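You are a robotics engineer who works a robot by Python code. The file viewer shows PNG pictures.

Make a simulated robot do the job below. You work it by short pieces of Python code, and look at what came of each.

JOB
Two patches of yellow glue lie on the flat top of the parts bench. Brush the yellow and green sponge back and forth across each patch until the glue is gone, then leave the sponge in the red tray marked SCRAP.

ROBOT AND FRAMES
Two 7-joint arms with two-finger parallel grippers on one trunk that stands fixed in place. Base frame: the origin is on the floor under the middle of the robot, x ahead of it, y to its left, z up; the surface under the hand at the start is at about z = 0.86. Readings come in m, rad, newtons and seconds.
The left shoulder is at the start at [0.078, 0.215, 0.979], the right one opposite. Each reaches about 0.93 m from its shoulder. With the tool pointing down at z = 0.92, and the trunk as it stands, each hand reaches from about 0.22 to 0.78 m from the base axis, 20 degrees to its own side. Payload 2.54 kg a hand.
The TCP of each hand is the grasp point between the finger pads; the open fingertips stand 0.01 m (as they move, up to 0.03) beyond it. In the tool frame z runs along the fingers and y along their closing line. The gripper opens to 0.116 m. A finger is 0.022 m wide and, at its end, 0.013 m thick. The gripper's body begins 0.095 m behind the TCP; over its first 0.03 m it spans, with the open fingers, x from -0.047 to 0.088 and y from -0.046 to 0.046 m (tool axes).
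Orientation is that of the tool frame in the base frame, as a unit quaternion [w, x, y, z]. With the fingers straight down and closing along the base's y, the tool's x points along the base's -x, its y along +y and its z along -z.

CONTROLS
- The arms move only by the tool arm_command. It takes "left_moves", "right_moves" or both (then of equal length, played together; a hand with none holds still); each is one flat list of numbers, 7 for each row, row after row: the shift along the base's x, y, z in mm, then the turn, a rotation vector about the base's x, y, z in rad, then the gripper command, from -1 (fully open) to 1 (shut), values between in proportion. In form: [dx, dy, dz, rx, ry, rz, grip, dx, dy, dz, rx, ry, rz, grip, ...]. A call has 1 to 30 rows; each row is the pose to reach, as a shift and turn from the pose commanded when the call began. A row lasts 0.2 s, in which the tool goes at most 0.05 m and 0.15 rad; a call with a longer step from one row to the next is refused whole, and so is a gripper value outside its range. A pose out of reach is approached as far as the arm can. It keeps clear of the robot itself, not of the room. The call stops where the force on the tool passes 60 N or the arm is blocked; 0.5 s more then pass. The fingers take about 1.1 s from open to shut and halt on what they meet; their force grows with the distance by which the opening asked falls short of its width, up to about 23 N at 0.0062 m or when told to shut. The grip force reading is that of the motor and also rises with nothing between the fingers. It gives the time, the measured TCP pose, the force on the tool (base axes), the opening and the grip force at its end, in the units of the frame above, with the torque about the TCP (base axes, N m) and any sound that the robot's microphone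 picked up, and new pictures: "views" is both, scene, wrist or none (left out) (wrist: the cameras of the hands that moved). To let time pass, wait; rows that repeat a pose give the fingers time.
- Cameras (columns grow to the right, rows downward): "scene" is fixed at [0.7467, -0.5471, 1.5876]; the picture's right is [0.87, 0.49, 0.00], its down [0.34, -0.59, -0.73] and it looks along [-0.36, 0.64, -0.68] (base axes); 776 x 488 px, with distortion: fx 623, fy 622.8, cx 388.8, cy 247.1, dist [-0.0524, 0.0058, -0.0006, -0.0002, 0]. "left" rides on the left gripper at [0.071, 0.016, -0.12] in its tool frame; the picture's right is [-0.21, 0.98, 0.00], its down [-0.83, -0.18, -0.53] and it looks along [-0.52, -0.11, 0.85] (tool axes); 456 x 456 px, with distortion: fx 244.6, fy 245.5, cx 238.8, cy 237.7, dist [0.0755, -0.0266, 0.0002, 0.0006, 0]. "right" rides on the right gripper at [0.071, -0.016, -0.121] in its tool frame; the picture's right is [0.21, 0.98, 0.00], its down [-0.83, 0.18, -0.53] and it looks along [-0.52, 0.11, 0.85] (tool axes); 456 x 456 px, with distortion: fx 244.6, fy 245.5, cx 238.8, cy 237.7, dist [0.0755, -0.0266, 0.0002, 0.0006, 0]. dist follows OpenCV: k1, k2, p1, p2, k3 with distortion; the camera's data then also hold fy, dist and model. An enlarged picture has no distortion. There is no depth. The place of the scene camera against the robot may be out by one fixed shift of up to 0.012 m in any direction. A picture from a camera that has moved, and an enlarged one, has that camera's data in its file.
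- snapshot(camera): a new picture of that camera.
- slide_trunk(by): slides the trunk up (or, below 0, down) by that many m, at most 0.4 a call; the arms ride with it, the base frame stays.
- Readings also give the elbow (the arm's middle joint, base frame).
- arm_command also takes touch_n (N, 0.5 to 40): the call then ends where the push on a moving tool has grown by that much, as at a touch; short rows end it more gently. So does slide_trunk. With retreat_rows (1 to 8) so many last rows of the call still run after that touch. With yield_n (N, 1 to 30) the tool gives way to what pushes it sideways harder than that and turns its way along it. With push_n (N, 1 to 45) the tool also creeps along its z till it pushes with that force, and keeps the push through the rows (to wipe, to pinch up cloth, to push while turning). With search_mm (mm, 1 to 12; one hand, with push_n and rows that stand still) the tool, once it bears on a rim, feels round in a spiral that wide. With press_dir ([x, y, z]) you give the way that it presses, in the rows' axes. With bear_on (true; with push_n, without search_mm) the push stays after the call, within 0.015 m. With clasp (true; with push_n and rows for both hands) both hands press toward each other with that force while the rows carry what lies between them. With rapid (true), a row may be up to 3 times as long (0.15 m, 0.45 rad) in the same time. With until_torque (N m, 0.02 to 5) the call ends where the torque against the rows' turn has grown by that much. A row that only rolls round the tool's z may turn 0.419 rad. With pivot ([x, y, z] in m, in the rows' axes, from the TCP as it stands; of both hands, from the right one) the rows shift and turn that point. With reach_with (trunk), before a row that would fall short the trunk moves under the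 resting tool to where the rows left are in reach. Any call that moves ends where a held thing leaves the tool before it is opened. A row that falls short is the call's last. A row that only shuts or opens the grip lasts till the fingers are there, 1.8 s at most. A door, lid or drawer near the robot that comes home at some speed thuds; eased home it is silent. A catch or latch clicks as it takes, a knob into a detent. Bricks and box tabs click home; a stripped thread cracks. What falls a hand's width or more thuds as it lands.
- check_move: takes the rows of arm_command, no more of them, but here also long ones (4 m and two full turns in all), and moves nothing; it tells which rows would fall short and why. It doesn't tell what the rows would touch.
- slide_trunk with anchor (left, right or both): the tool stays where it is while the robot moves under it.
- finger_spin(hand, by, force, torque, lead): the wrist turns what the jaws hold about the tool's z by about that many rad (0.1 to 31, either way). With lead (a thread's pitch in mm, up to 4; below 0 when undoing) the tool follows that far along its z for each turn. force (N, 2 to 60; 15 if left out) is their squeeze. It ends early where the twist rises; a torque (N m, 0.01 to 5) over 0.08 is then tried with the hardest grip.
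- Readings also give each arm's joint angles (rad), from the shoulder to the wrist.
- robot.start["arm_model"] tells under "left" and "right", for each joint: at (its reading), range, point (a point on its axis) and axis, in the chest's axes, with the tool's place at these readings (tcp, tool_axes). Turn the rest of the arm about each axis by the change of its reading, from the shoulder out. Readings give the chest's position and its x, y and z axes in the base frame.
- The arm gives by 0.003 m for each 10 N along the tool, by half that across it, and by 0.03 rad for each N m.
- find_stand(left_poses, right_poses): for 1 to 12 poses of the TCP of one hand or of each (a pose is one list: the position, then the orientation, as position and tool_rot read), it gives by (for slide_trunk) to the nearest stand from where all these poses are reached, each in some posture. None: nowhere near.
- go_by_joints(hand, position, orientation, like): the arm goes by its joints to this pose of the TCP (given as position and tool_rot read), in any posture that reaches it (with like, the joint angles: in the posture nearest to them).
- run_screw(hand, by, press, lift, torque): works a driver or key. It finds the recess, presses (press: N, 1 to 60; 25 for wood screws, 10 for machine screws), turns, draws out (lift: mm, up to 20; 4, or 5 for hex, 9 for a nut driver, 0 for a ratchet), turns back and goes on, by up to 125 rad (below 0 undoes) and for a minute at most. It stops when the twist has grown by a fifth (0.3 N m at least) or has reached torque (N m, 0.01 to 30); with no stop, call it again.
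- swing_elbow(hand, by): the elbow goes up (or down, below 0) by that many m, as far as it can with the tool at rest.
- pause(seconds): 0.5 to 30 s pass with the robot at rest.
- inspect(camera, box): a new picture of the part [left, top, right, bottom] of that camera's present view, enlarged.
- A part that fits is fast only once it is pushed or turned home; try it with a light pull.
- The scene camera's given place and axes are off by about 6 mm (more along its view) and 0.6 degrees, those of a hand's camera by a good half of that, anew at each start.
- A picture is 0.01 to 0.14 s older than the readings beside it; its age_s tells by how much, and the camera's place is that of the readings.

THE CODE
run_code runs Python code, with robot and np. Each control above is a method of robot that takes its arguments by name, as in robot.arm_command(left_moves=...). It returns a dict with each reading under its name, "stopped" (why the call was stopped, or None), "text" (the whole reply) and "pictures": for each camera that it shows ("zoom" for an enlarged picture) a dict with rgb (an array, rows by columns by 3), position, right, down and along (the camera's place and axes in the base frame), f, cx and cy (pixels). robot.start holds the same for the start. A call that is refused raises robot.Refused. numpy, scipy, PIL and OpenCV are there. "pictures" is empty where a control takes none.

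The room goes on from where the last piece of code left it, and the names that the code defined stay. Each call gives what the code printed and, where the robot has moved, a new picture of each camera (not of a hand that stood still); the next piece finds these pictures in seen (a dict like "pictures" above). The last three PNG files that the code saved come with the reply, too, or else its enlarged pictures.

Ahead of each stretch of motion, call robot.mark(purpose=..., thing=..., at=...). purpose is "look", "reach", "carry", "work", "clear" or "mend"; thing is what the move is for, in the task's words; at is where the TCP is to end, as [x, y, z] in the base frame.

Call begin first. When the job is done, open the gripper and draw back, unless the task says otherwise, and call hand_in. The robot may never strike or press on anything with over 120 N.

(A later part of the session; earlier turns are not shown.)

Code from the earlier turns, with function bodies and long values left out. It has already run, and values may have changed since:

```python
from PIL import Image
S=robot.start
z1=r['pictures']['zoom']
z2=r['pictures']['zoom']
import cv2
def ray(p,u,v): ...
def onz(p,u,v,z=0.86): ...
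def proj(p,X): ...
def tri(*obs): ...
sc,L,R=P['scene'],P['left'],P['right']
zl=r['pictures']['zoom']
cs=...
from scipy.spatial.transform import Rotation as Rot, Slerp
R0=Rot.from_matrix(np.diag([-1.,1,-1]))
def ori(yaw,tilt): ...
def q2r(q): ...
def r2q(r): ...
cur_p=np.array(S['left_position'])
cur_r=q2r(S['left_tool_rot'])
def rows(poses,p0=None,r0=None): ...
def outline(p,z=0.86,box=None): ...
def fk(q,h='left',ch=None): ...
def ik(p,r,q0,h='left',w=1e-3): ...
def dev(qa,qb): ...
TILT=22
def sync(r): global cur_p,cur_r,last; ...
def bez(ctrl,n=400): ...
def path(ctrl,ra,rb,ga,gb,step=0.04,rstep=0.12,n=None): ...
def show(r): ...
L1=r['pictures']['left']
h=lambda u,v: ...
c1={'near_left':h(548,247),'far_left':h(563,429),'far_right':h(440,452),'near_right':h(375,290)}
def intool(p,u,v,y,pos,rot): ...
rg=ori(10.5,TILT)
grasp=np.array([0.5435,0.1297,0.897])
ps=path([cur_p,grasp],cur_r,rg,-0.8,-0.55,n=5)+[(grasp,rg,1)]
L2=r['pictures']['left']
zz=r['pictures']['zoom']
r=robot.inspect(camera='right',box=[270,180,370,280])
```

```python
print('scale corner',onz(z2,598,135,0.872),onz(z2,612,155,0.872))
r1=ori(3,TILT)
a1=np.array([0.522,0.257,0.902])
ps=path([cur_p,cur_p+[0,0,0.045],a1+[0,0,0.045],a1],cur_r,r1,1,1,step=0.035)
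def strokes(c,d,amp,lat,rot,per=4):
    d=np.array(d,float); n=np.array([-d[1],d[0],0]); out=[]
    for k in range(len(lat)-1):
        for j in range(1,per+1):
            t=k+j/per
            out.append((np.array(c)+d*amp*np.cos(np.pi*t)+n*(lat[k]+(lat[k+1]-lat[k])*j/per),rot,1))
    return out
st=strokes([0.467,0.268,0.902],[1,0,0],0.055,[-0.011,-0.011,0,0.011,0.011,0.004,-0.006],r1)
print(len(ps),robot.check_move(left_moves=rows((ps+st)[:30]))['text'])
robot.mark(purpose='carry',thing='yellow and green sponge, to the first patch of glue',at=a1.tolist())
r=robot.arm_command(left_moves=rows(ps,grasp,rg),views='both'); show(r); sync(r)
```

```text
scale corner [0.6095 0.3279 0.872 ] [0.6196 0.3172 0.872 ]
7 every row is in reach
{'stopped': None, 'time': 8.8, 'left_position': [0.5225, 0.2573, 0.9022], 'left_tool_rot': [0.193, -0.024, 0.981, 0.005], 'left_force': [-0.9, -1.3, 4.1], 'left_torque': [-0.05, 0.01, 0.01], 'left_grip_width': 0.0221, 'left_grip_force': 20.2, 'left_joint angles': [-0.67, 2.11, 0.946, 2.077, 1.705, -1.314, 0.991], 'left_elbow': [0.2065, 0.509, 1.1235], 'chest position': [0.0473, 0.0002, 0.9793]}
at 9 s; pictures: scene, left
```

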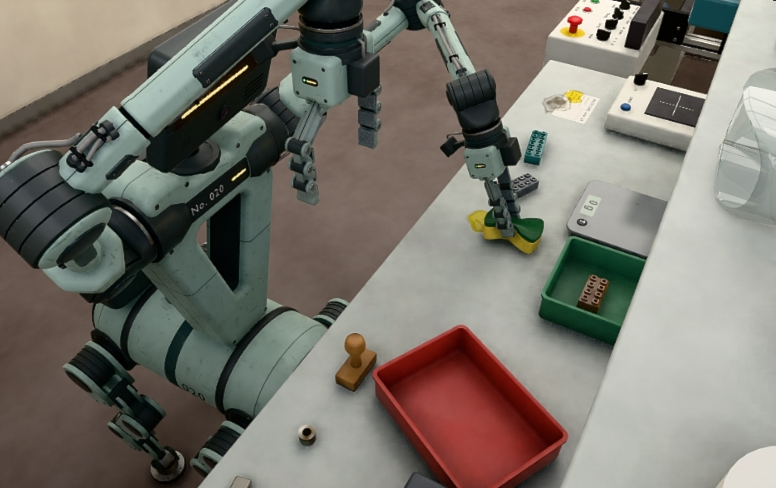

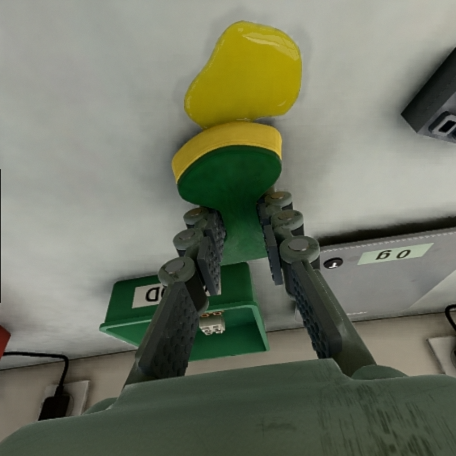

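```python
L3=r['pictures']['left']
print([onz(L3,*uv) for uv in [(240,20),(302,65),(184,102),(402,113)]])
robot.mark(purpose='work',thing='first patch of yellow glue',at=st[-1][0].tolist())
r=robot.arm_command(left_moves=rows(st,a1,r1),push_n=7,press_dir=[0,0,-1],views='both'); print(r['text']); sync(r)
r=robot.inspect(camera='scene',box=[430,160,570,280]); Image.fromarray(r['pictures']['zoom']['rgb']).save('z2.png')
```

```text
[array([0.4437, 0.2729, 0.86  ]), array([0.4637, 0.2984, 0.86  ]), array([0.4686, 0.2413, 0.86  ]), array([0.4976, 0.3539, 0.86  ])]
time: 14.3
left_position: [0.5211, 0.2631, 0.8972]
left_tool_rot: [0.192, -0.023, 0.981, 0.005]
left_force: [-3.7, 1.2, 5.5]
left_torque: [0.05, 0.07, 0.01]
left_grip_width: 0.0221
left_grip_force: 21.2
left_joint angles: [-0.539, 2.154, 0.766, 2.082, 1.749, -1.218, 0.969]
left_elbow: [0.194, 0.5026, 1.1474]
right_position: [0.4021, -0.0625, 1.1653]
right_tool_rot: [0.001, 0.001, 1.0, 0.0]
right_force: [0.6, 0.5, -0.4]
right_torque: [0.03, 0.02, -0.01]
right_grip_width: 0.1157
right_grip_force: 0.0
right_joint angles: [2.496, 0.408, -1.588, 1.401, -0.737, 2.012, -1.958]
right_elbow: [0.2768, -0.3354, 1.2399]
left joints allow a turn about the tool's z of: [4.014, -2.094]
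trunk travel left (down, up): [-0.216, 0.073]
chest position: [0.0469, 0.0002, 0.9792]
chest axes: [[1.0, -0.0001, 0.0009], [0.0001, 1.0, 0.0001], [-0.0009, -0.0001, 1.0]]
at 15 s; pictures: scene, left, z2.png
```

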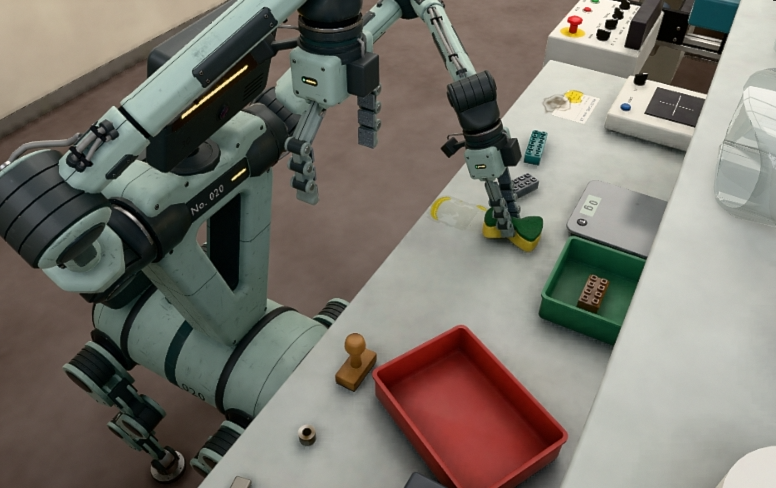

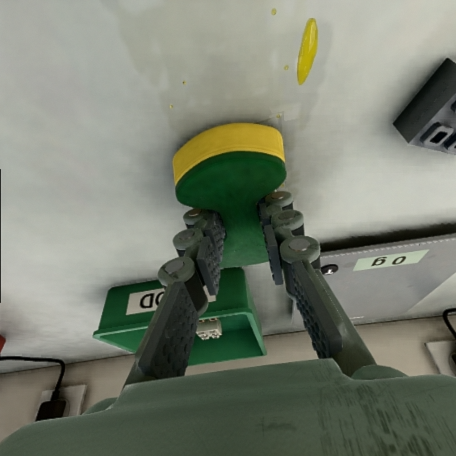

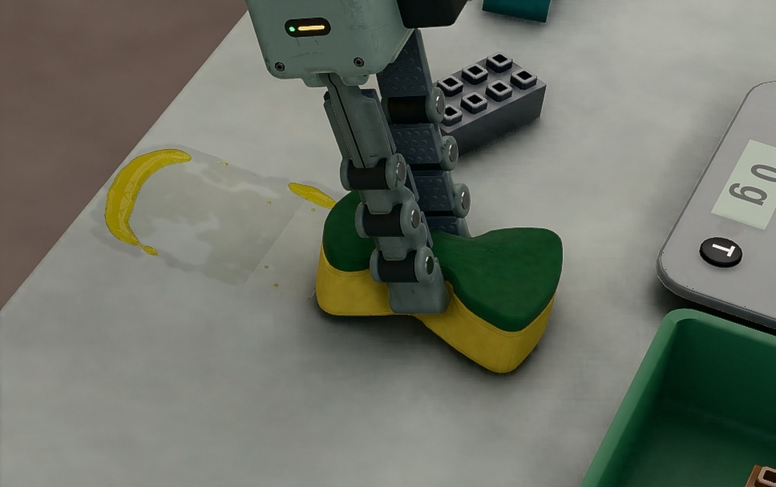

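```python
def blobs(p,z=0.86,box=None,off=(0,0,0),th=40,mina=3):
    im=p['rgb'].astype(int); m=((im[...,0]-im[...,2]>th)&(im[...,1]-im[...,2]>th)).astype(np.uint8)
    if box is not None:
        mm=np.zeros_like(m); mm[box[1]:box[3],box[0]:box[2]]=1; m*=mm
    for c in cv2.findContours(m,cv2.RETR_EXTERNAL,cv2.CHAIN_APPROX_NONE)[0]:
        if len(c)<mina: continue
        o=np.array([onz(p,u,v,z) for u,v in c[:,0]])+off
        print(o.min(0)[:2],o.max(0)[:2],'mm2',round(cv2.contourArea((o[:,:2]*1000).astype(np.float32)),1))
r=robot.inspect(camera='scene',box=[415,180,505,240]); za=r['pictures']['zoom']; Image.fromarray(za['rgb']).save('z1.png')
blobs(za,off=(-0.001,-0.011,0))
print('left'); blobs(last['pictures']['left'],box=[0,0,456,120])
r=robot.inspect(camera='right',box=[340,130,456,246]); zb=r['pictures']['zoom']; Image.fromarray(zb['rgb']).resize((912,912),Image.LANCZOS).save('z2.png')
r=robot.inspect(camera='left',box=[120,0,350,230]); zc=r['pictures']['zoom']; Image.fromarray(zc['rgb']).resize((912,912),Image.LANCZOS).save('z3.png')
```

```text
[0.5213 0.2483] [0.5267 0.2509] mm2 4.0
[0.4634 0.2373] [0.4648 0.2392] mm2 1.7
[0.4546 0.2469] [0.4559 0.249 ] mm2 1.9
[0.4051 0.2311] [0.4066 0.2318] mm2 0.5
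[0.4703 0.2325] [0.5167 0.2754] mm2 901.2
[0.4572 0.2932] [0.4588 0.2952] mm2 2.3
[0.4376 0.2881] [0.4392 0.2901] mm2 2.2
[0.4424 0.2989] [0.4651 0.3086] mm2 157.2
[0.4087 0.3006] [0.4142 0.3049] mm2 14.0
[0.3698 0.232 ] [0.3982 0.3033] mm2 879.1
left
[0.4804 0.2908] [0.4809 0.2914] mm2 0.1
[0.4653 0.2407] [0.4663 0.2418] mm2 0.6
[0.4571 0.2497] [0.4579 0.2507] mm2 0.5
[0.4593 0.2948] [0.4605 0.2961] mm2 1.2
[0.4441 0.2992] [0.4704 0.3085] mm2 160.8
[0.4402 0.2897] [0.4417 0.2912] mm2 1.6
at 15 s; pictures: z1.png, z2.png, z3.png
```

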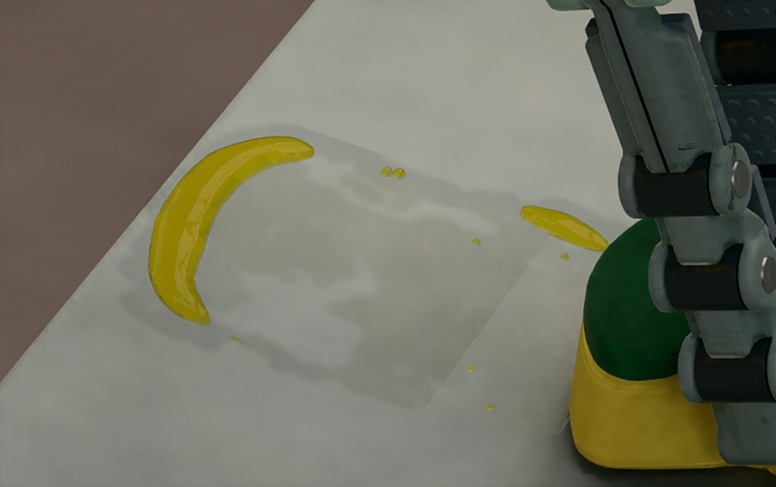

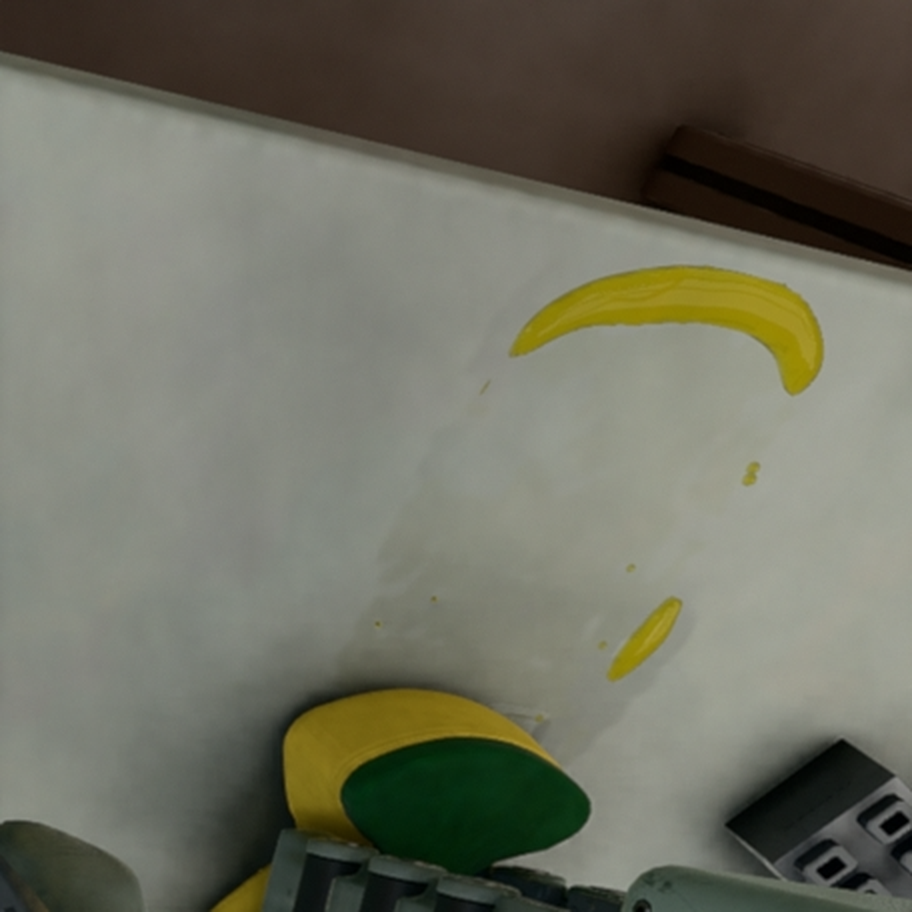

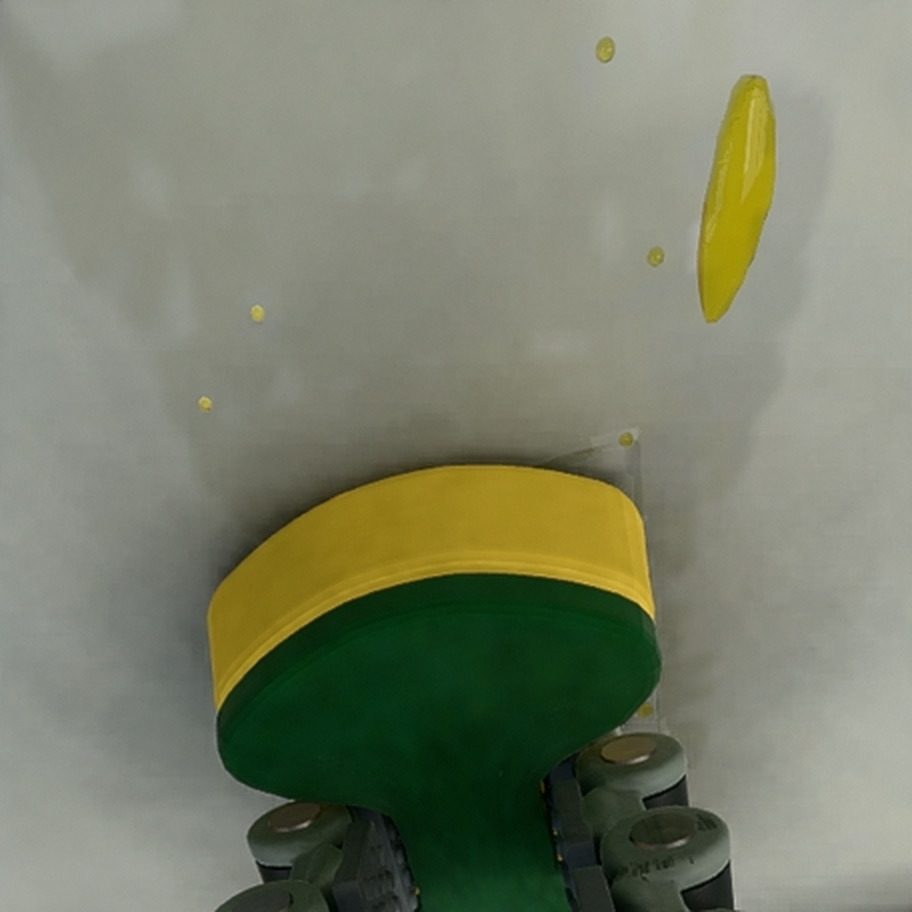

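```python
r1b=ori(88,TILT)
base=np.array([0.522,0.262,0.896])
b1=np.array([0.384,0.263,0.902])
n=14
u=np.arange(1,n+1)/n
sm=lambda x:(lambda y:3*y*y-2*y**3)(np.clip(x,0,1))
def hop(pa,pb,ra,rb,hgt,n,edge=0.25,lag=0.08):
    sl=Slerp([0,1],Rot.concatenate([ra,rb])); out=[]
    for x in np.arange(1,n+1)/n:
        s=float(sm((x-lag)/(1-2*lag)))
        p=pa+(pb-pa)*s; p[2]+=hgt*min(sm(x/edge),sm((1-x)/edge))
        out.append((p,sl(s),1))
    return out
ps=hop(base,b1,r1,r1b,0.03,18,edge=0.17,lag=0.06)
chk=robot.check_move(left_moves=rows(ps+[(b1+[0.16,0,0],r1b,1),(b1+[0.03,0,0],r1b,1)],base,r1))['text']; print(chk)
if 'every row' in chk:
    robot.mark(purpose='work',thing='ridge of the first patch of yellow glue',at=b1.tolist())
    r=robot.arm_command(left_moves=rows(ps,base,r1),views='both'); show(r); sync(r)
    r=robot.inspect(camera='scene',box=[400,160,560,270]); za=r['pictures']['zoom']; Image.fromarray(za['rgb']).save('z1.png')
```

```text
every row is in reach
{'stopped': None, 'time': 18.6, 'left_position': [0.3829, 0.2635, 0.902], 'left_tool_rot': [0.14, -0.682, 0.706, 0.131], 'left_force': [-0.3, 0.6, 4.6], 'left_torque': [0.0, 0.0, 0.02], 'left_grip_width': 0.0221, 'left_grip_force': 20.8, 'left_joint angles': [-0.382, 2.403, 0.702, 2.246, 2.058, -1.548, 2.58], 'left_elbow': [0.1922, 0.4415, 1.2225], 'chest position': [0.0472, -0.0001, 0.9798]}
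at 19 s; pictures: scene, left, z1.png
```

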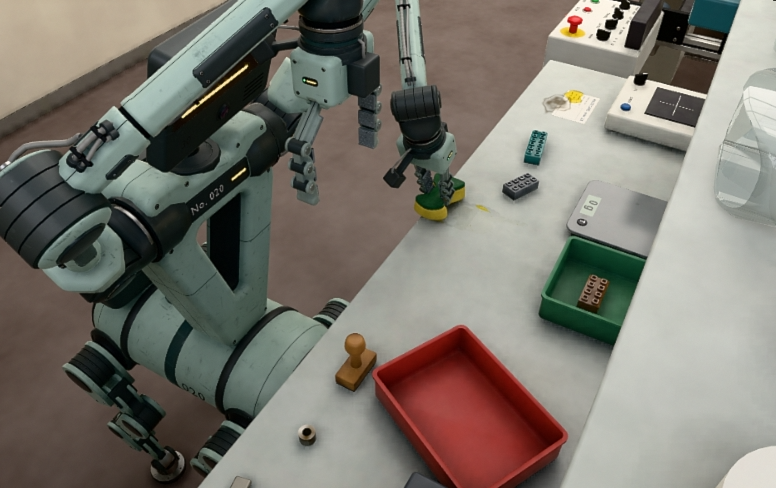

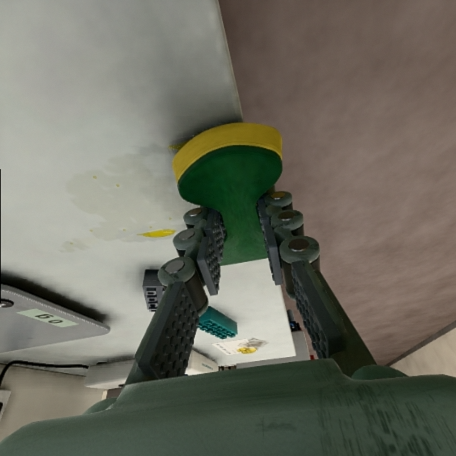

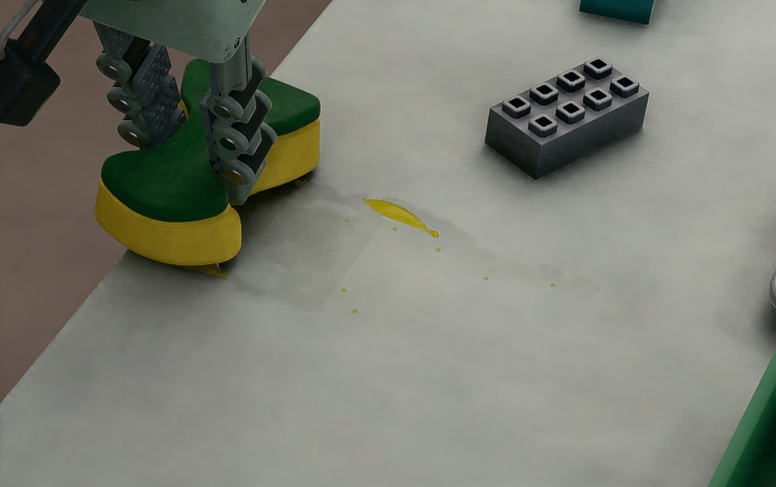

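```python
L4=last['pictures']['left']
print('patch2 from hand cam',onz(L4,247,350), tri((L4,247,350),(z1,356,198)))
e1=np.array([0.525,0.263,0.902])
ps=[(b1,r1b,1)]*2+path([b1,e1],r1b,r1b,1,1,n=10)
robot.mark(purpose='work',thing='first patch of yellow glue',at=e1.tolist())
r=robot.arm_command(left_moves=rows(ps,b1,r1b),push_n=7,press_dir=[0,0,-1],views='both'); show(r); sync(r)
r=robot.inspect(camera='scene',box=[410,165,560,265]); za=r['pictures']['zoom']; Image.fromarray(za['rgb']).save('z1.png')
r=robot.inspect(camera='right',box=[340,130,456,246]); zb=r['pictures']['zoom']; Image.fromarray(zb['rgb']).resize((912,912),Image.LANCZOS).save('z2.png')
blobs(za,off=(-0.001,-0.011,0))
```

```text
patch2 from hand cam [0.4816 0.7621 0.86  ] (array([0.4846, 0.8025, 0.857 ]), [0.007, 0.007])
{'stopped': None, 'time': 22.0, 'left_position': [0.5215, 0.2636, 0.8979], 'left_tool_rot': [0.138, -0.682, 0.706, 0.134], 'left_force': [-4.0, 0.3, 5.8], 'left_torque': [0.06, 0.12, 0.03], 'left_grip_width': 0.0221, 'left_grip_force': 20.8, 'left_joint angles': [-0.653, 2.583, 0.714, 1.782, 2.0, -1.513, 2.354], 'left_elbow': [0.2726, 0.3878, 1.2131], 'chest position': [0.0469, -0.0003, 0.9798]}
[0.4827 0.2264] [0.4839 0.2278] mm2 1.0
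[0.4723 0.2238] [0.4731 0.2253] mm2 0.8
[0.4747 0.2262] [0.4758 0.2275] mm2 1.0
[0.4794 0.2389] [0.4804 0.2403] mm2 0.8
[0.4472 0.2339] [0.4484 0.2353] mm2 1.0
[0.4646 0.2476] [0.4658 0.249 ] mm2 1.0
[0.4793 0.2245] [0.5471 0.2651] mm2 1593.7
[0.3902 0.2345] [0.3911 0.2358] mm2 0.7
[0.4179 0.2568] [0.4191 0.2582] mm2 0.9
[0.4033 0.2492] [0.4045 0.2509] mm2 1.1
[0.3942 0.2445] [0.3954 0.2459] mm2 1.1
[0.3979 0.2508] [0.3992 0.2523] mm2 1.1
[0.3856 0.2445] [0.3868 0.2463] mm2 1.4
[0.5384 0.2875] [0.5516 0.3404] mm2 384.2
[0.4015 0.2622] [0.4027 0.2636] mm2 1.1
[0.3712 0.2447] [0.3725 0.2464] mm2 1.6
[0.3954 0.2596] [0.3966 0.261 ] mm2 1.1
[0.3897 0.256 ] [0.3909 0.2576] mm2 1.3
[0.3745 0.2499] [0.3757 0.2514] mm2 1.1
[0.3933 0.2639] [0.3945 0.2653] mm2 1.1
[0.3863 0.2626] [0.3874 0.2639] mm2 0.8
[0.4199 0.2836] [0.4218 0.286 ] mm2 3.2
[0.3856 0.2664] [0.3866 0.2683] mm2 1.3
[0.4217 0.2892] [0.4229 0.2906] mm2 1.2
[0.387  0.2681] [0.389  0.2707] mm2 3.5
[0.3708 0.2622] [0.372  0.2636] mm2 1.2
[0.3914 0.2748] [0.3927 0.2762] mm2 1.2
[0.3802 0.2685] [0.3814 0.2702] mm2 1.0
[0.3833 0.2871] [0.3846 0.2889] mm2 1.7
[0.3948 0.3014] [0.3968 0.3041] mm2 3.6
[0.3719 0.2925] [0.3732 0.2941] mm2 1.2
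[0.3682 0.2897] [0.3695 0.2918] mm2 1.8
[0.3768 0.2975] [0.3781 0.299 ] mm2 1.2
[0.5096 0.4133] [0.5118 0.4325] mm2 14.9
at 23 s; pictures: scene, left, z1.png, z2.png
```

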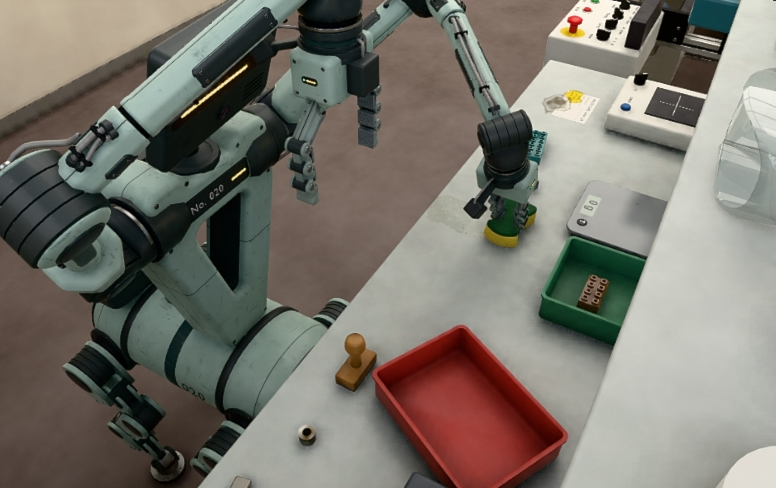

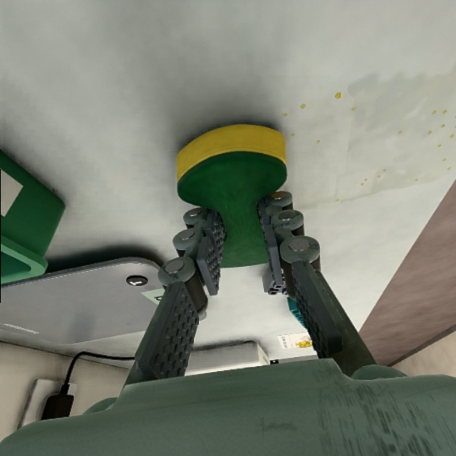

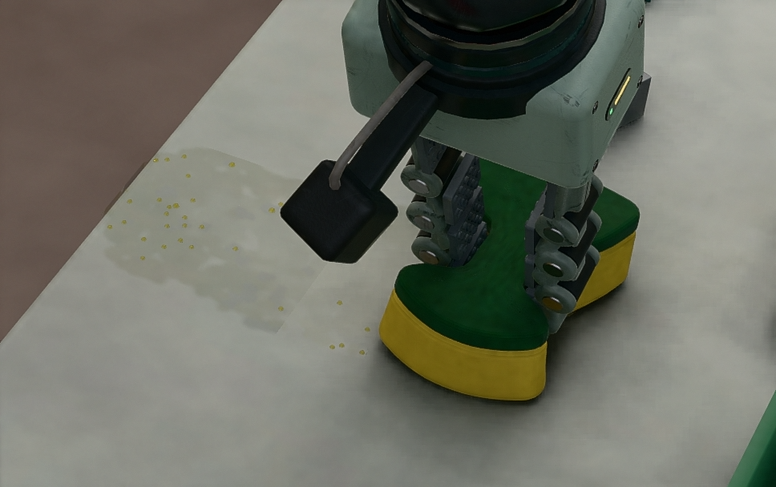

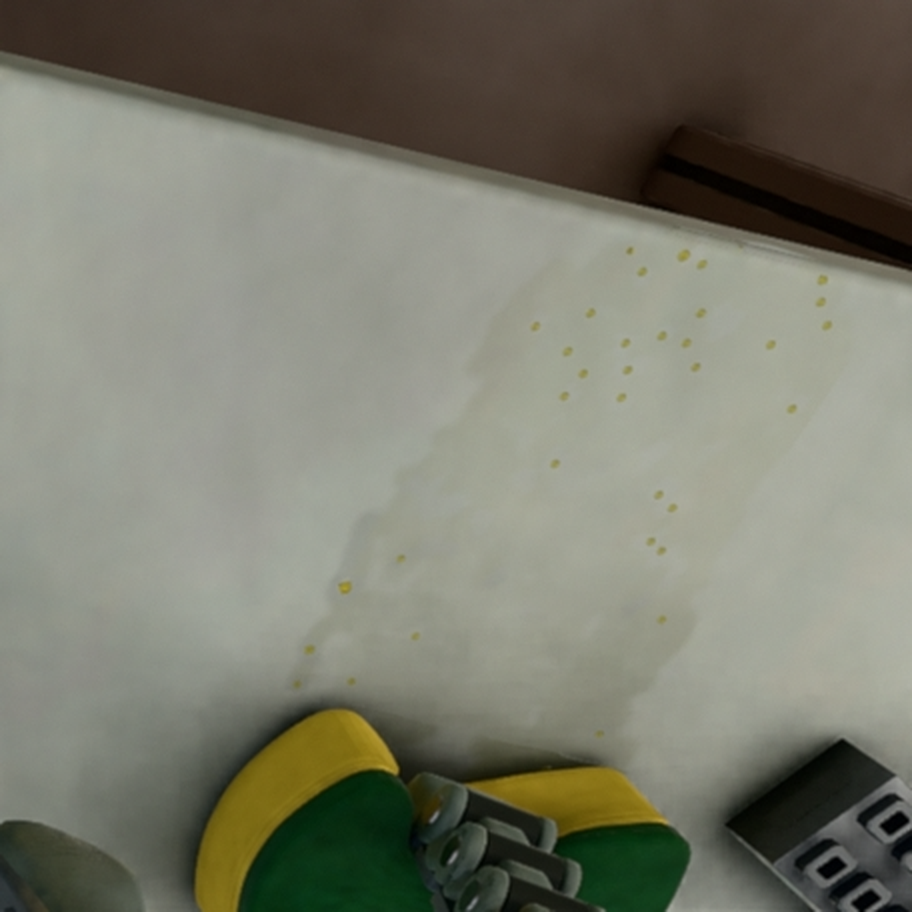

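```python
def zig(pts,rot,z,per=5):
    out=[]
    for a,b in zip(pts[:-1],pts[1:]):
        a=np.array(a,float);b=np.array(b,float)
        for j in range(1,per+1):
            s=(1-np.cos(np.pi*j/per))/2
            out.append((np.r_[a+(b-a)*s,z],rot,1))
    return out
base=np.array([0.524,0.263,0.897])
pts=[base[:2],(0.415,0.257),(0.500,0.255),(0.388,0.263),(0.505,0.274),(0.384,0.268),(0.505,0.262)]
ps=zig(pts,r1b,0.897)
chk=robot.check_move(left_moves=rows(ps,base,r1b))['text']; print(chk)
def look1():
    global za,zb
    r=robot.inspect(camera='scene',box=[410,165,560,265]); za=r['pictures']['zoom']; Image.fromarray(za['rgb']).save('z1.png')
    r=robot.inspect(camera='right',box=[340,130,456,246]); zb=r['pictures']['zoom']; Image.fromarray(zb['rgb']).resize((912,912),Image.LANCZOS).save('z2.png')
if 'every row' in chk:
    robot.mark(purpose='work',thing='first patch of yellow glue',at=ps[-1][0].tolist())
    r=robot.arm_command(left_moves=rows(ps,base,r1b),push_n=7,press_dir=[0,0,-1],views='both'); show(r); sync(r)
    look1(); blobs(za,off=(-0.001,-0.011,0))
```

```text
every row is in reach
{'stopped': None, 'time': 29.5, 'left_position': [0.5049, 0.2617, 0.8969], 'left_tool_rot': [0.137, -0.682, 0.706, 0.135], 'left_force': [-3.8, 1.1, 7.8], 'left_torque': [0.05, 0.14, 0.04], 'left_grip_width': 0.0224, 'left_grip_force': 21.8, 'left_joint angles': [-0.597, 2.585, 0.675, 1.854, 2.026, -1.485, 2.379], 'left_elbow': [0.2621, 0.3905, 1.2214], 'chest position': [0.0468, -0.0002, 0.9797]}
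[0.4518 0.2163] [0.4529 0.2175] mm2 0.7
[0.4638 0.2252] [0.4649 0.2264] mm2 0.9
[0.4248 0.2312] [0.426  0.2329] mm2 1.5
[0.4592 0.2234] [0.5271 0.2635] mm2 1596.8
[0.4388 0.255 ] [0.4399 0.2565] mm2 1.0
[0.4018 0.2525] [0.403  0.2543] mm2 1.5
[0.3787 0.2454] [0.38   0.2468] mm2 1.1
[0.5179 0.2856] [0.5319 0.3394] mm2 400.6
[0.3837 0.2624] [0.3847 0.2639] mm2 1.0
[0.3694 0.2619] [0.3707 0.2634] mm2 1.2
[0.3719 0.2924] [0.3732 0.2939] mm2 1.2
[0.3663 0.29  ] [0.3682 0.2921] mm2 2.3
[0.3733 0.2975] [0.3742 0.299 ] mm2 0.9
[0.4854 0.4095] [0.4874 0.4287] mm2 13.8
at 30 s; pictures: scene, left, z1.png, z2.png
```

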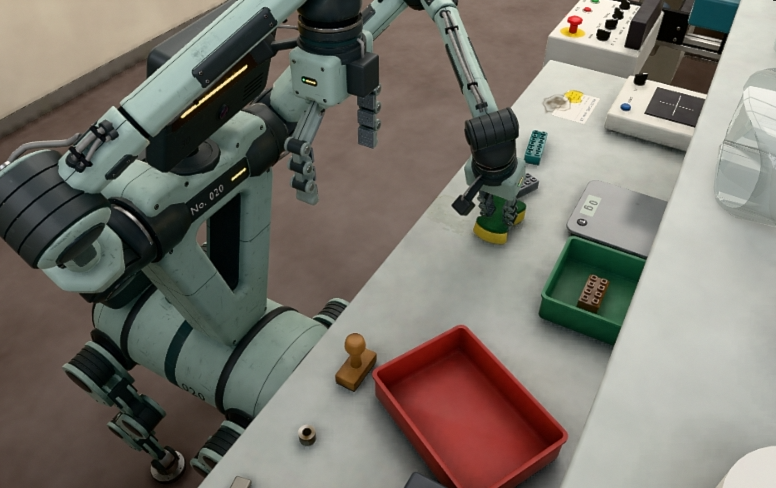

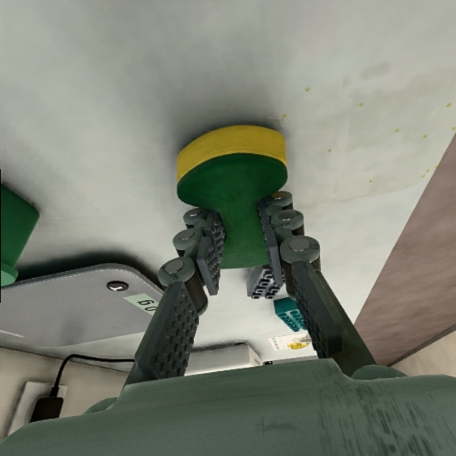

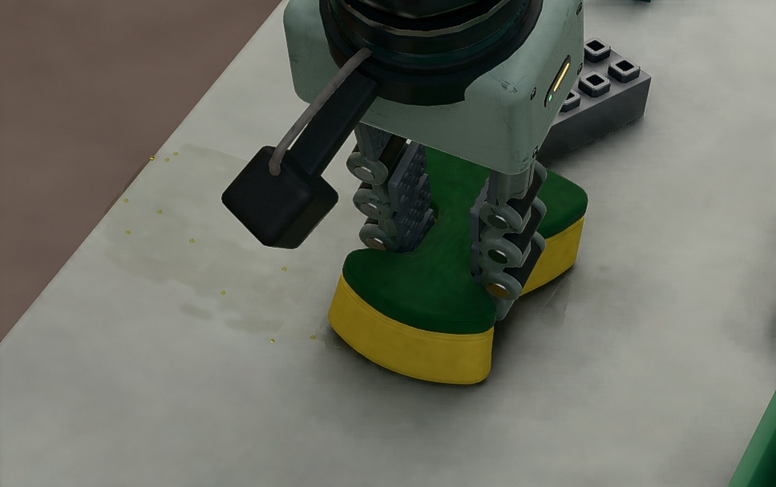

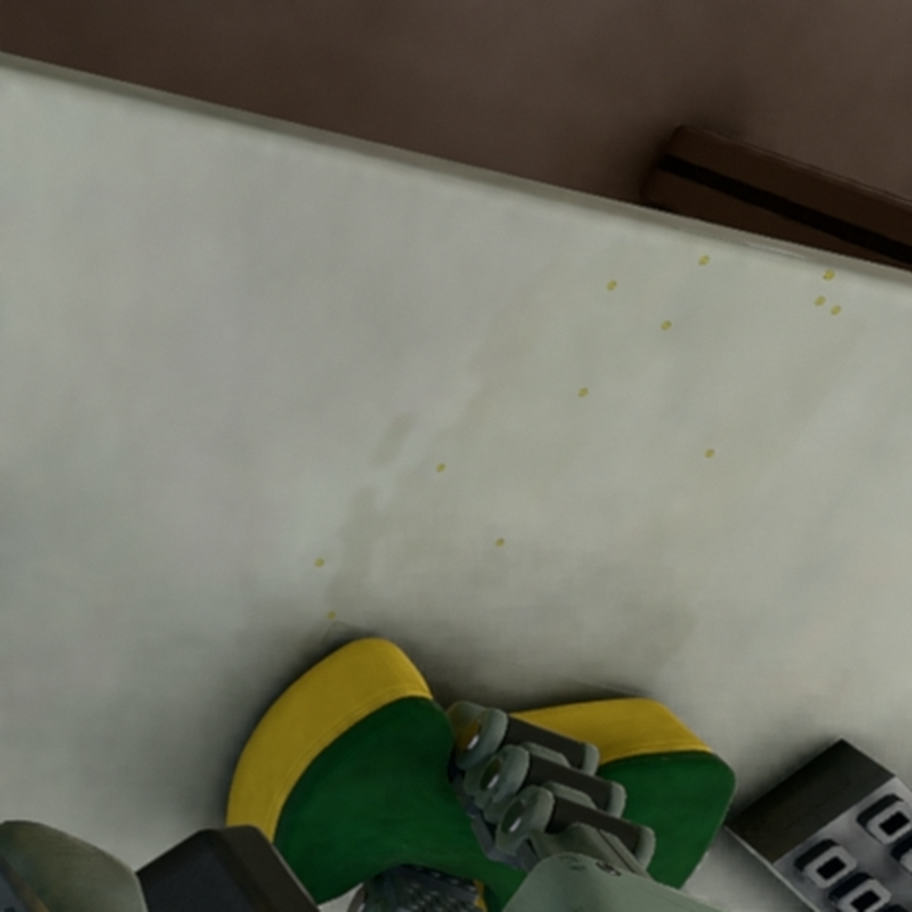

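```python
base=np.array([0.505,0.262,0.896])
ps=path([base,[0.485,0.241,0.896],[0.40,0.243,0.896]],r1b,r1b,1,1,n=6)
ps+=zig([(0.40,0.243),(0.485,0.246)],r1b,0.896,per=5)
A=path([[0.485,0.246,0.896],[0.44,0.258,0.896],[0.42,0.262,0.896],[0.405,0.265,0.915],[0.372,0.270,0.915],[0.372,0.270,0.896]],r1b,r1b,1,1,n=9)
ps+=A
ps+=path([[0.372,0.270,0.896],[0.49,0.266,0.896]],r1b,r1b,1,1,n=10)
print(len(ps),np.array([p[0] for p in A]))
chk=robot.check_move(left_moves=rows(ps,base,r1b))['text']; print(chk)
if 'every row' in chk:
    robot.mark(purpose='work',thing='last specks of the first patch of yellow glue',at=ps[-1][0].tolist())
    r=robot.arm_command(left_moves=rows(ps,base,r1b),views='both'); show(r); sync(r)
    look1(); blobs(za,off=(-0.001,-0.011,0))
```

```text
30 [[0.4807 0.2471 0.896 ]
 [0.4691 0.2502 0.896 ]
 [0.4524 0.2545 0.8961]
 [0.4324 0.2594 0.8969]
 [0.4131 0.2633 0.9048]
 [0.3947 0.2665 0.9129]
 [0.3782 0.2691 0.9105]
 [0.3723 0.2699 0.9004]
 [0.372  0.27   0.896 ]]
every row is in reach
{'stopped': None, 'time': 36.4, 'left_position': [0.4881, 0.2655, 0.8971], 'left_tool_rot': [0.137, -0.682, 0.705, 0.135], 'left_force': [-4.0, 0.4, 7.0], 'left_torque': [0.06, 0.14, 0.02], 'left_grip_width': 0.0221, 'left_grip_force': 21.3, 'left_joint angles': [-0.709, 2.436, 0.88, 1.908, 1.909, -1.646, 2.463], 'left_elbow': [0.267, 0.4281, 1.1789], 'chest position': [0.047, -0.0012, 0.9791]}
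[0.5166 0.2817] [0.5171 0.2824] mm2 0.2
[0.4394 0.2588] [0.4404 0.2603] mm2 1.0
[0.5233 0.3078] [0.5245 0.3087] mm2 0.5
[0.4425 0.2271] [0.5111 0.2675] mm2 1586.0
[0.429  0.2876] [0.4302 0.2891] mm2 1.1
[0.5012 0.2887] [0.5154 0.3431] mm2 414.5
[0.4658 0.4152] [0.468 0.434] mm2 13.5
at 37 s; pictures: scene, left, z1.png, z2.png
```

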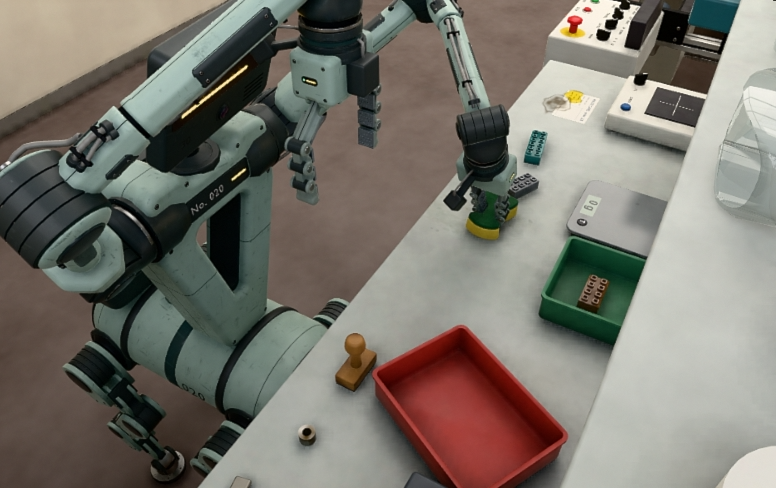

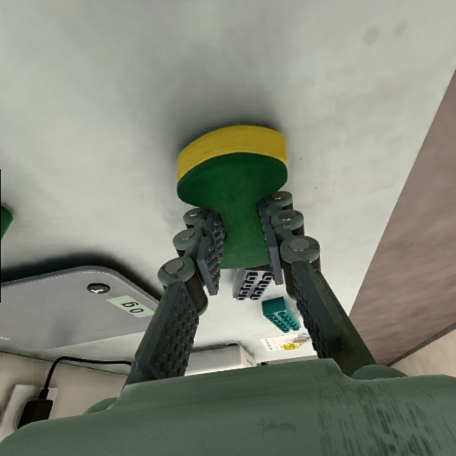

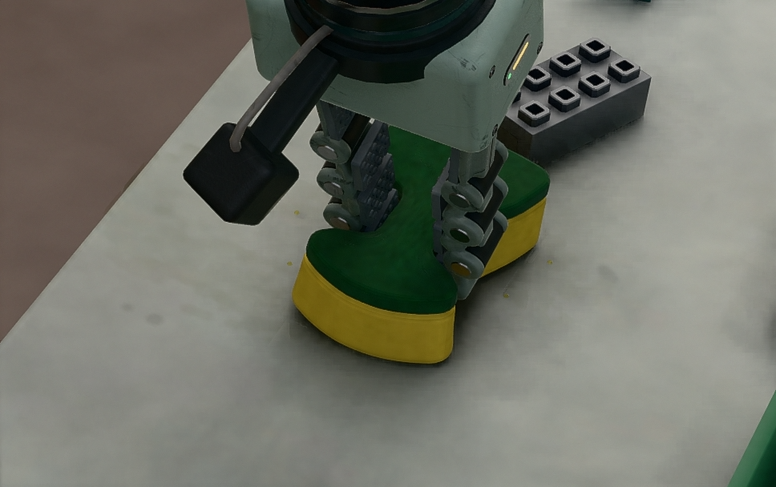

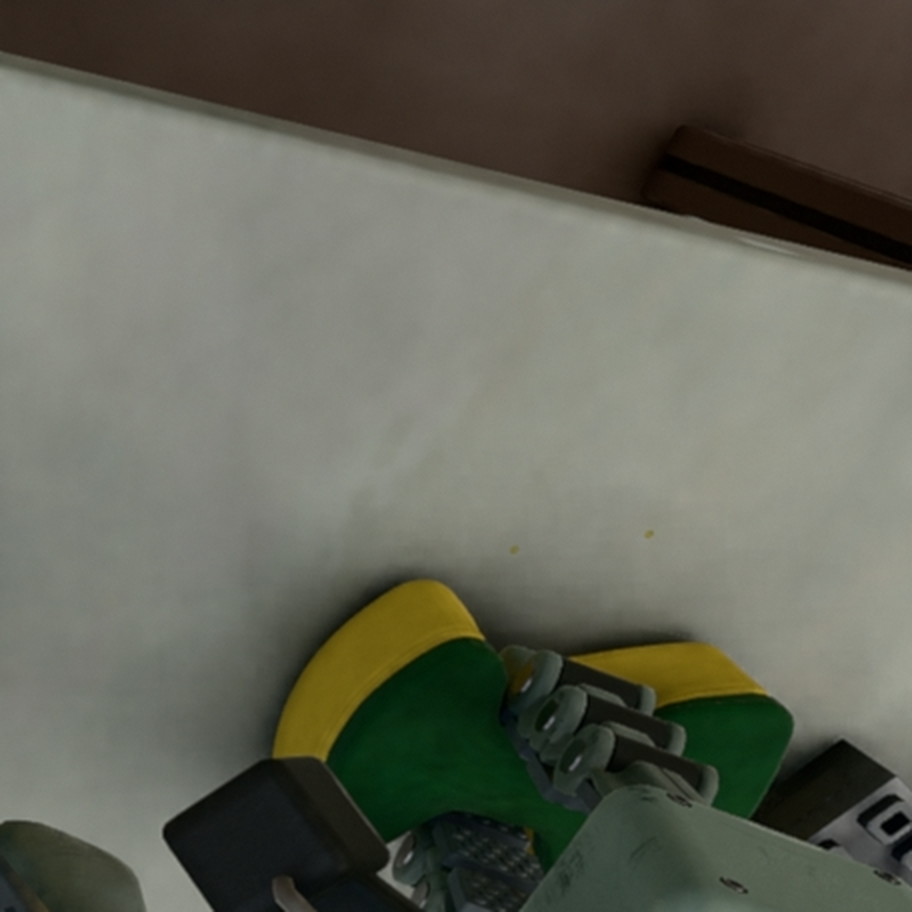

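```python
base=np.array([0.49,0.266,0.896])
ps=zig([base[:2],(0.535,0.276)],r1b,0.896,per=4)+zig([(0.535,0.276),(0.42,0.268),(0.525,0.272),(0.415,0.266)],r1b,0.896,per=7)
chk=robot.check_move(left_moves=rows(ps,base,r1b))['text']; print(chk)
if 'every row' in chk:
    robot.mark(purpose='work',thing='last specks of the first patch of yellow glue',at=ps[-1][0].tolist())
    r=robot.arm_command(left_moves=rows(ps,base,r1b),views='both'); show(r); sync(r)
    look1(); blobs(za,off=(-0.001,-0.011,0))
    r=robot.inspect(camera='left',box=[0,100,260,360]); zc=r['pictures']['zoom']; Image.fromarray(zc['rgb']).resize((912,912),Image.LANCZOS).save('z3.png')
```

```text
every row is in reach
{'stopped': None, 'time': 42.5, 'left_position': [0.4167, 0.2677, 0.8969], 'left_tool_rot': [0.141, -0.682, 0.706, 0.13], 'left_force': [3.3, 0.3, 6.3], 'left_torque': [0.0, -0.13, -0.03], 'left_grip_width': 0.0221, 'left_grip_force': 20.7, 'left_joint angles': [-0.588, 2.33, 0.873, 2.155, 1.943, -1.665, 2.59], 'left_elbow': [0.2289, 0.4595, 1.1808], 'chest position': [0.047, 0.0003, 0.9812]}
[0.518  0.2826] [0.5193 0.284 ] mm2 1.1
[0.5342 0.3093] [0.5353 0.3108] mm2 1.1
[0.3729 0.2293] [0.4427 0.2771] mm2 1677.6
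[0.4259 0.2876] [0.4467 0.3494] mm2 698.4
[0.379 0.324] [0.3806 0.3257] mm2 1.5
at 43 s; pictures: scene, left, z1.png, z2.png, z3.png
```

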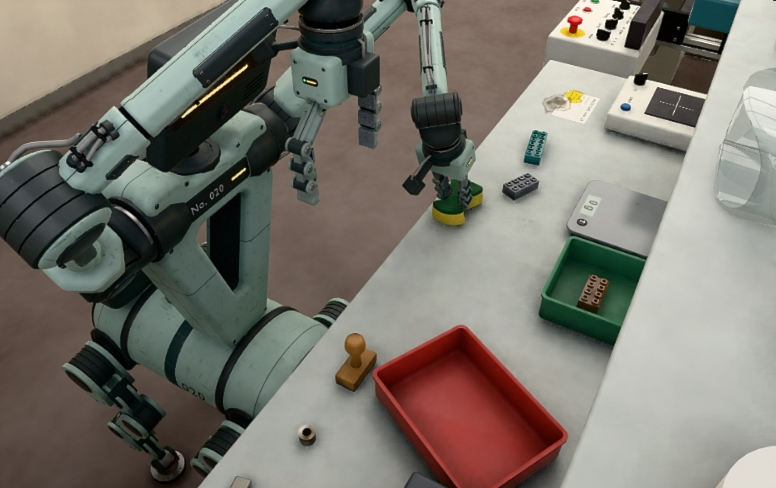

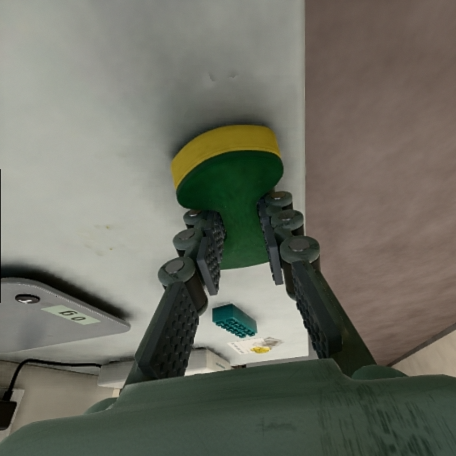

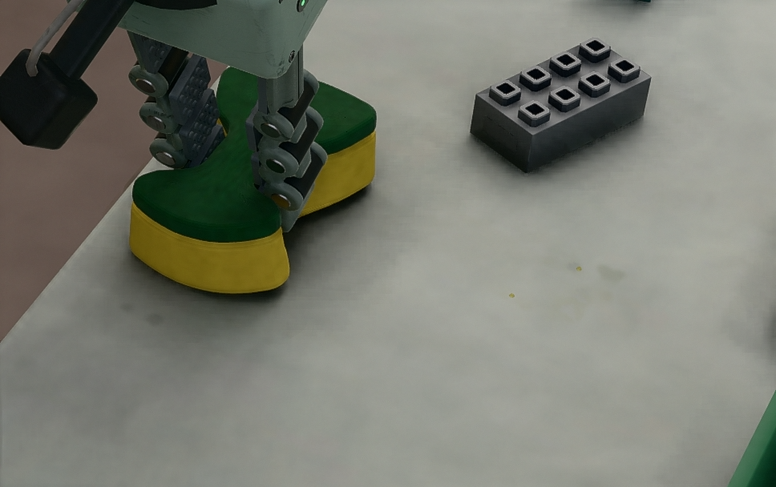

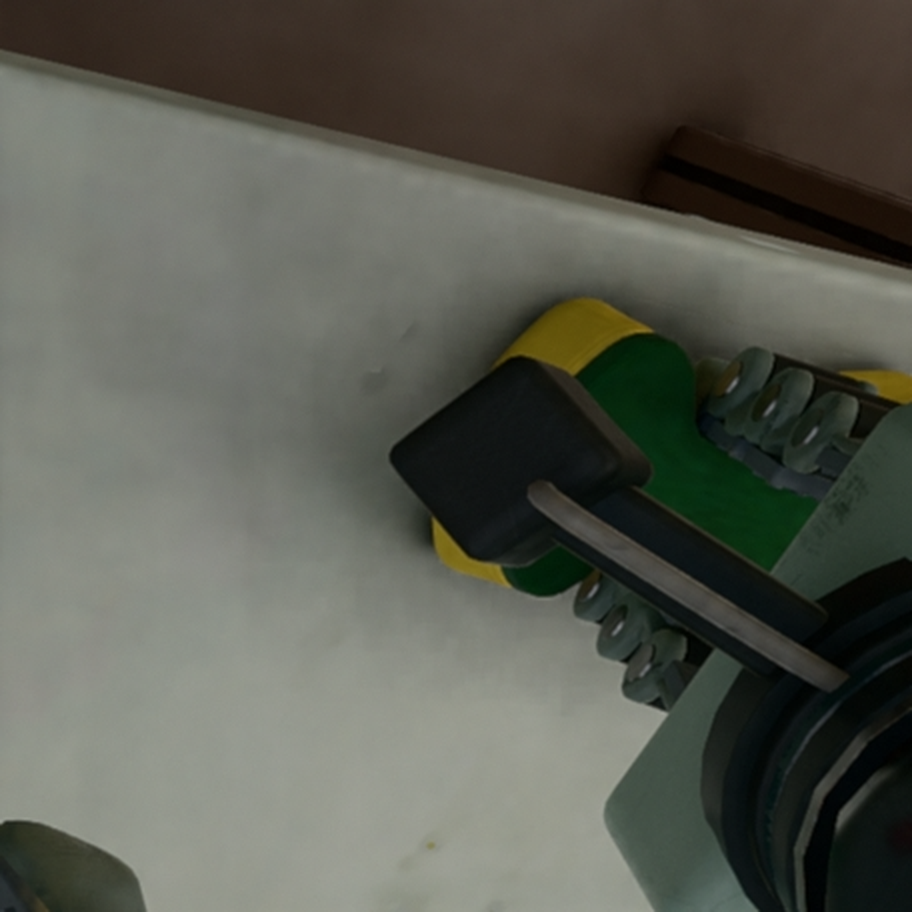

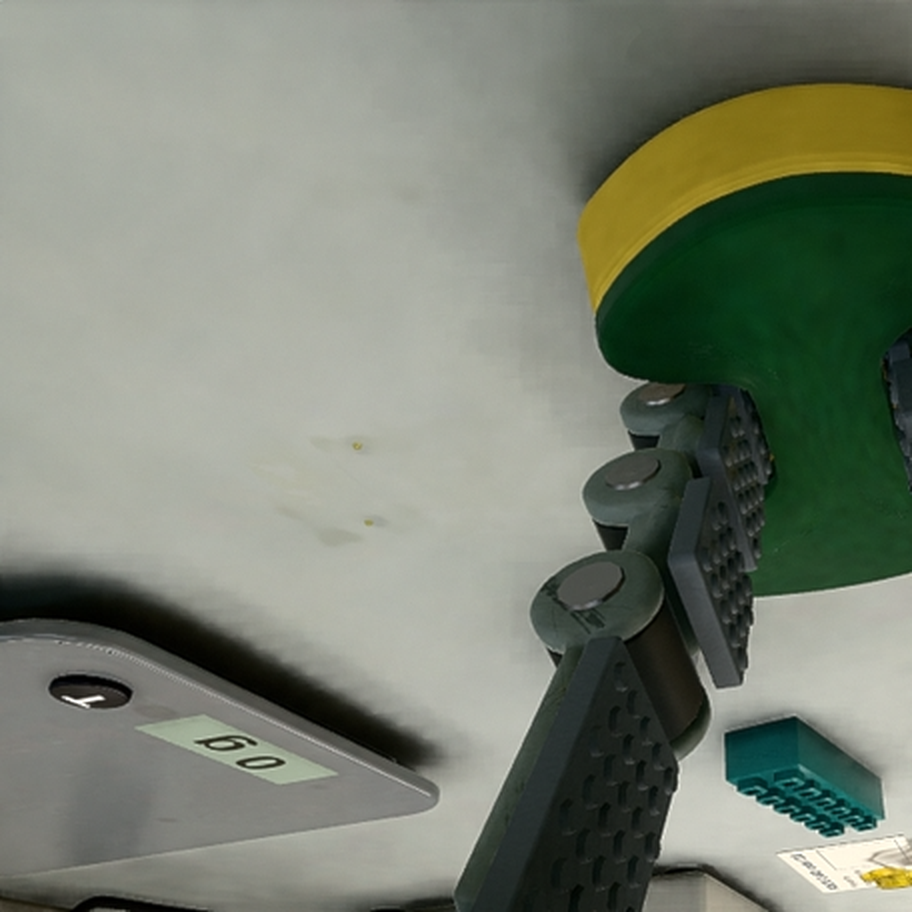

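```python
base=np.array([0.415,0.266,0.896])
ps=zig([base[:2],(0.555,0.282)],r1b,0.896,per=6)+zig([(0.555,0.282),(0.50,0.279),(0.555,0.282),(0.50,0.279),(0.555,0.282)],r1b,0.896,per=3)+zig([(0.555,0.282),(0.46,0.275)],r1b,0.896,per=5)
chk=robot.check_move(left_moves=rows(ps,base,r1b))['text']; print(chk)
if 'every row' in chk:
    robot.mark(purpose='work',thing='last specks of the first patch of yellow glue',at=ps[-1][0].tolist())
    r=robot.arm_command(left_moves=rows(ps,base,r1b),views='both'); show(r); sync(r)
    look1(); blobs(za,off=(-0.001,-0.011,0))
    r=robot.inspect(camera='left',box=[0,100,260,360]); zc=r['pictures']['zoom']; Image.fromarray(zc['rgb']).resize((912,912),Image.LANCZOS).save('z3.png')
```

```text
every row is in reach
{'stopped': None, 'time': 47.9, 'left_position': [0.4613, 0.2765, 0.8988], 'left_tool_rot': [0.14, -0.682, 0.706, 0.131], 'left_force': [3.0, 0.7, 5.9], 'left_torque': [0.02, -0.15, -0.02], 'left_grip_width': 0.0221, 'left_grip_force': 20.7, 'left_joint angles': [-0.651, 2.365, 0.866, 2.014, 1.899, -1.658, 2.498], 'left_elbow': [0.2453, 0.451, 1.1813], 'chest position': [0.047, 0.0004, 0.9808]}
[0.5502 0.2857] [0.5514 0.2874] mm2 1.4
[0.5535 0.2887] [0.5544 0.2899] mm2 0.6
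[0.5208 0.2824] [0.5222 0.2842] mm2 1.6
[0.5627 0.314 ] [0.5639 0.3158] mm2 1.5
[0.4185 0.2386] [0.4873 0.2865] mm2 1659.3
[0.4724 0.2972] [0.491  0.3588] mm2 629.0
[0.4287 0.4322] [0.431  0.4478] mm2 11.2
at 48 s; pictures: scene, left, z1.png, z2.png, z3.png
```

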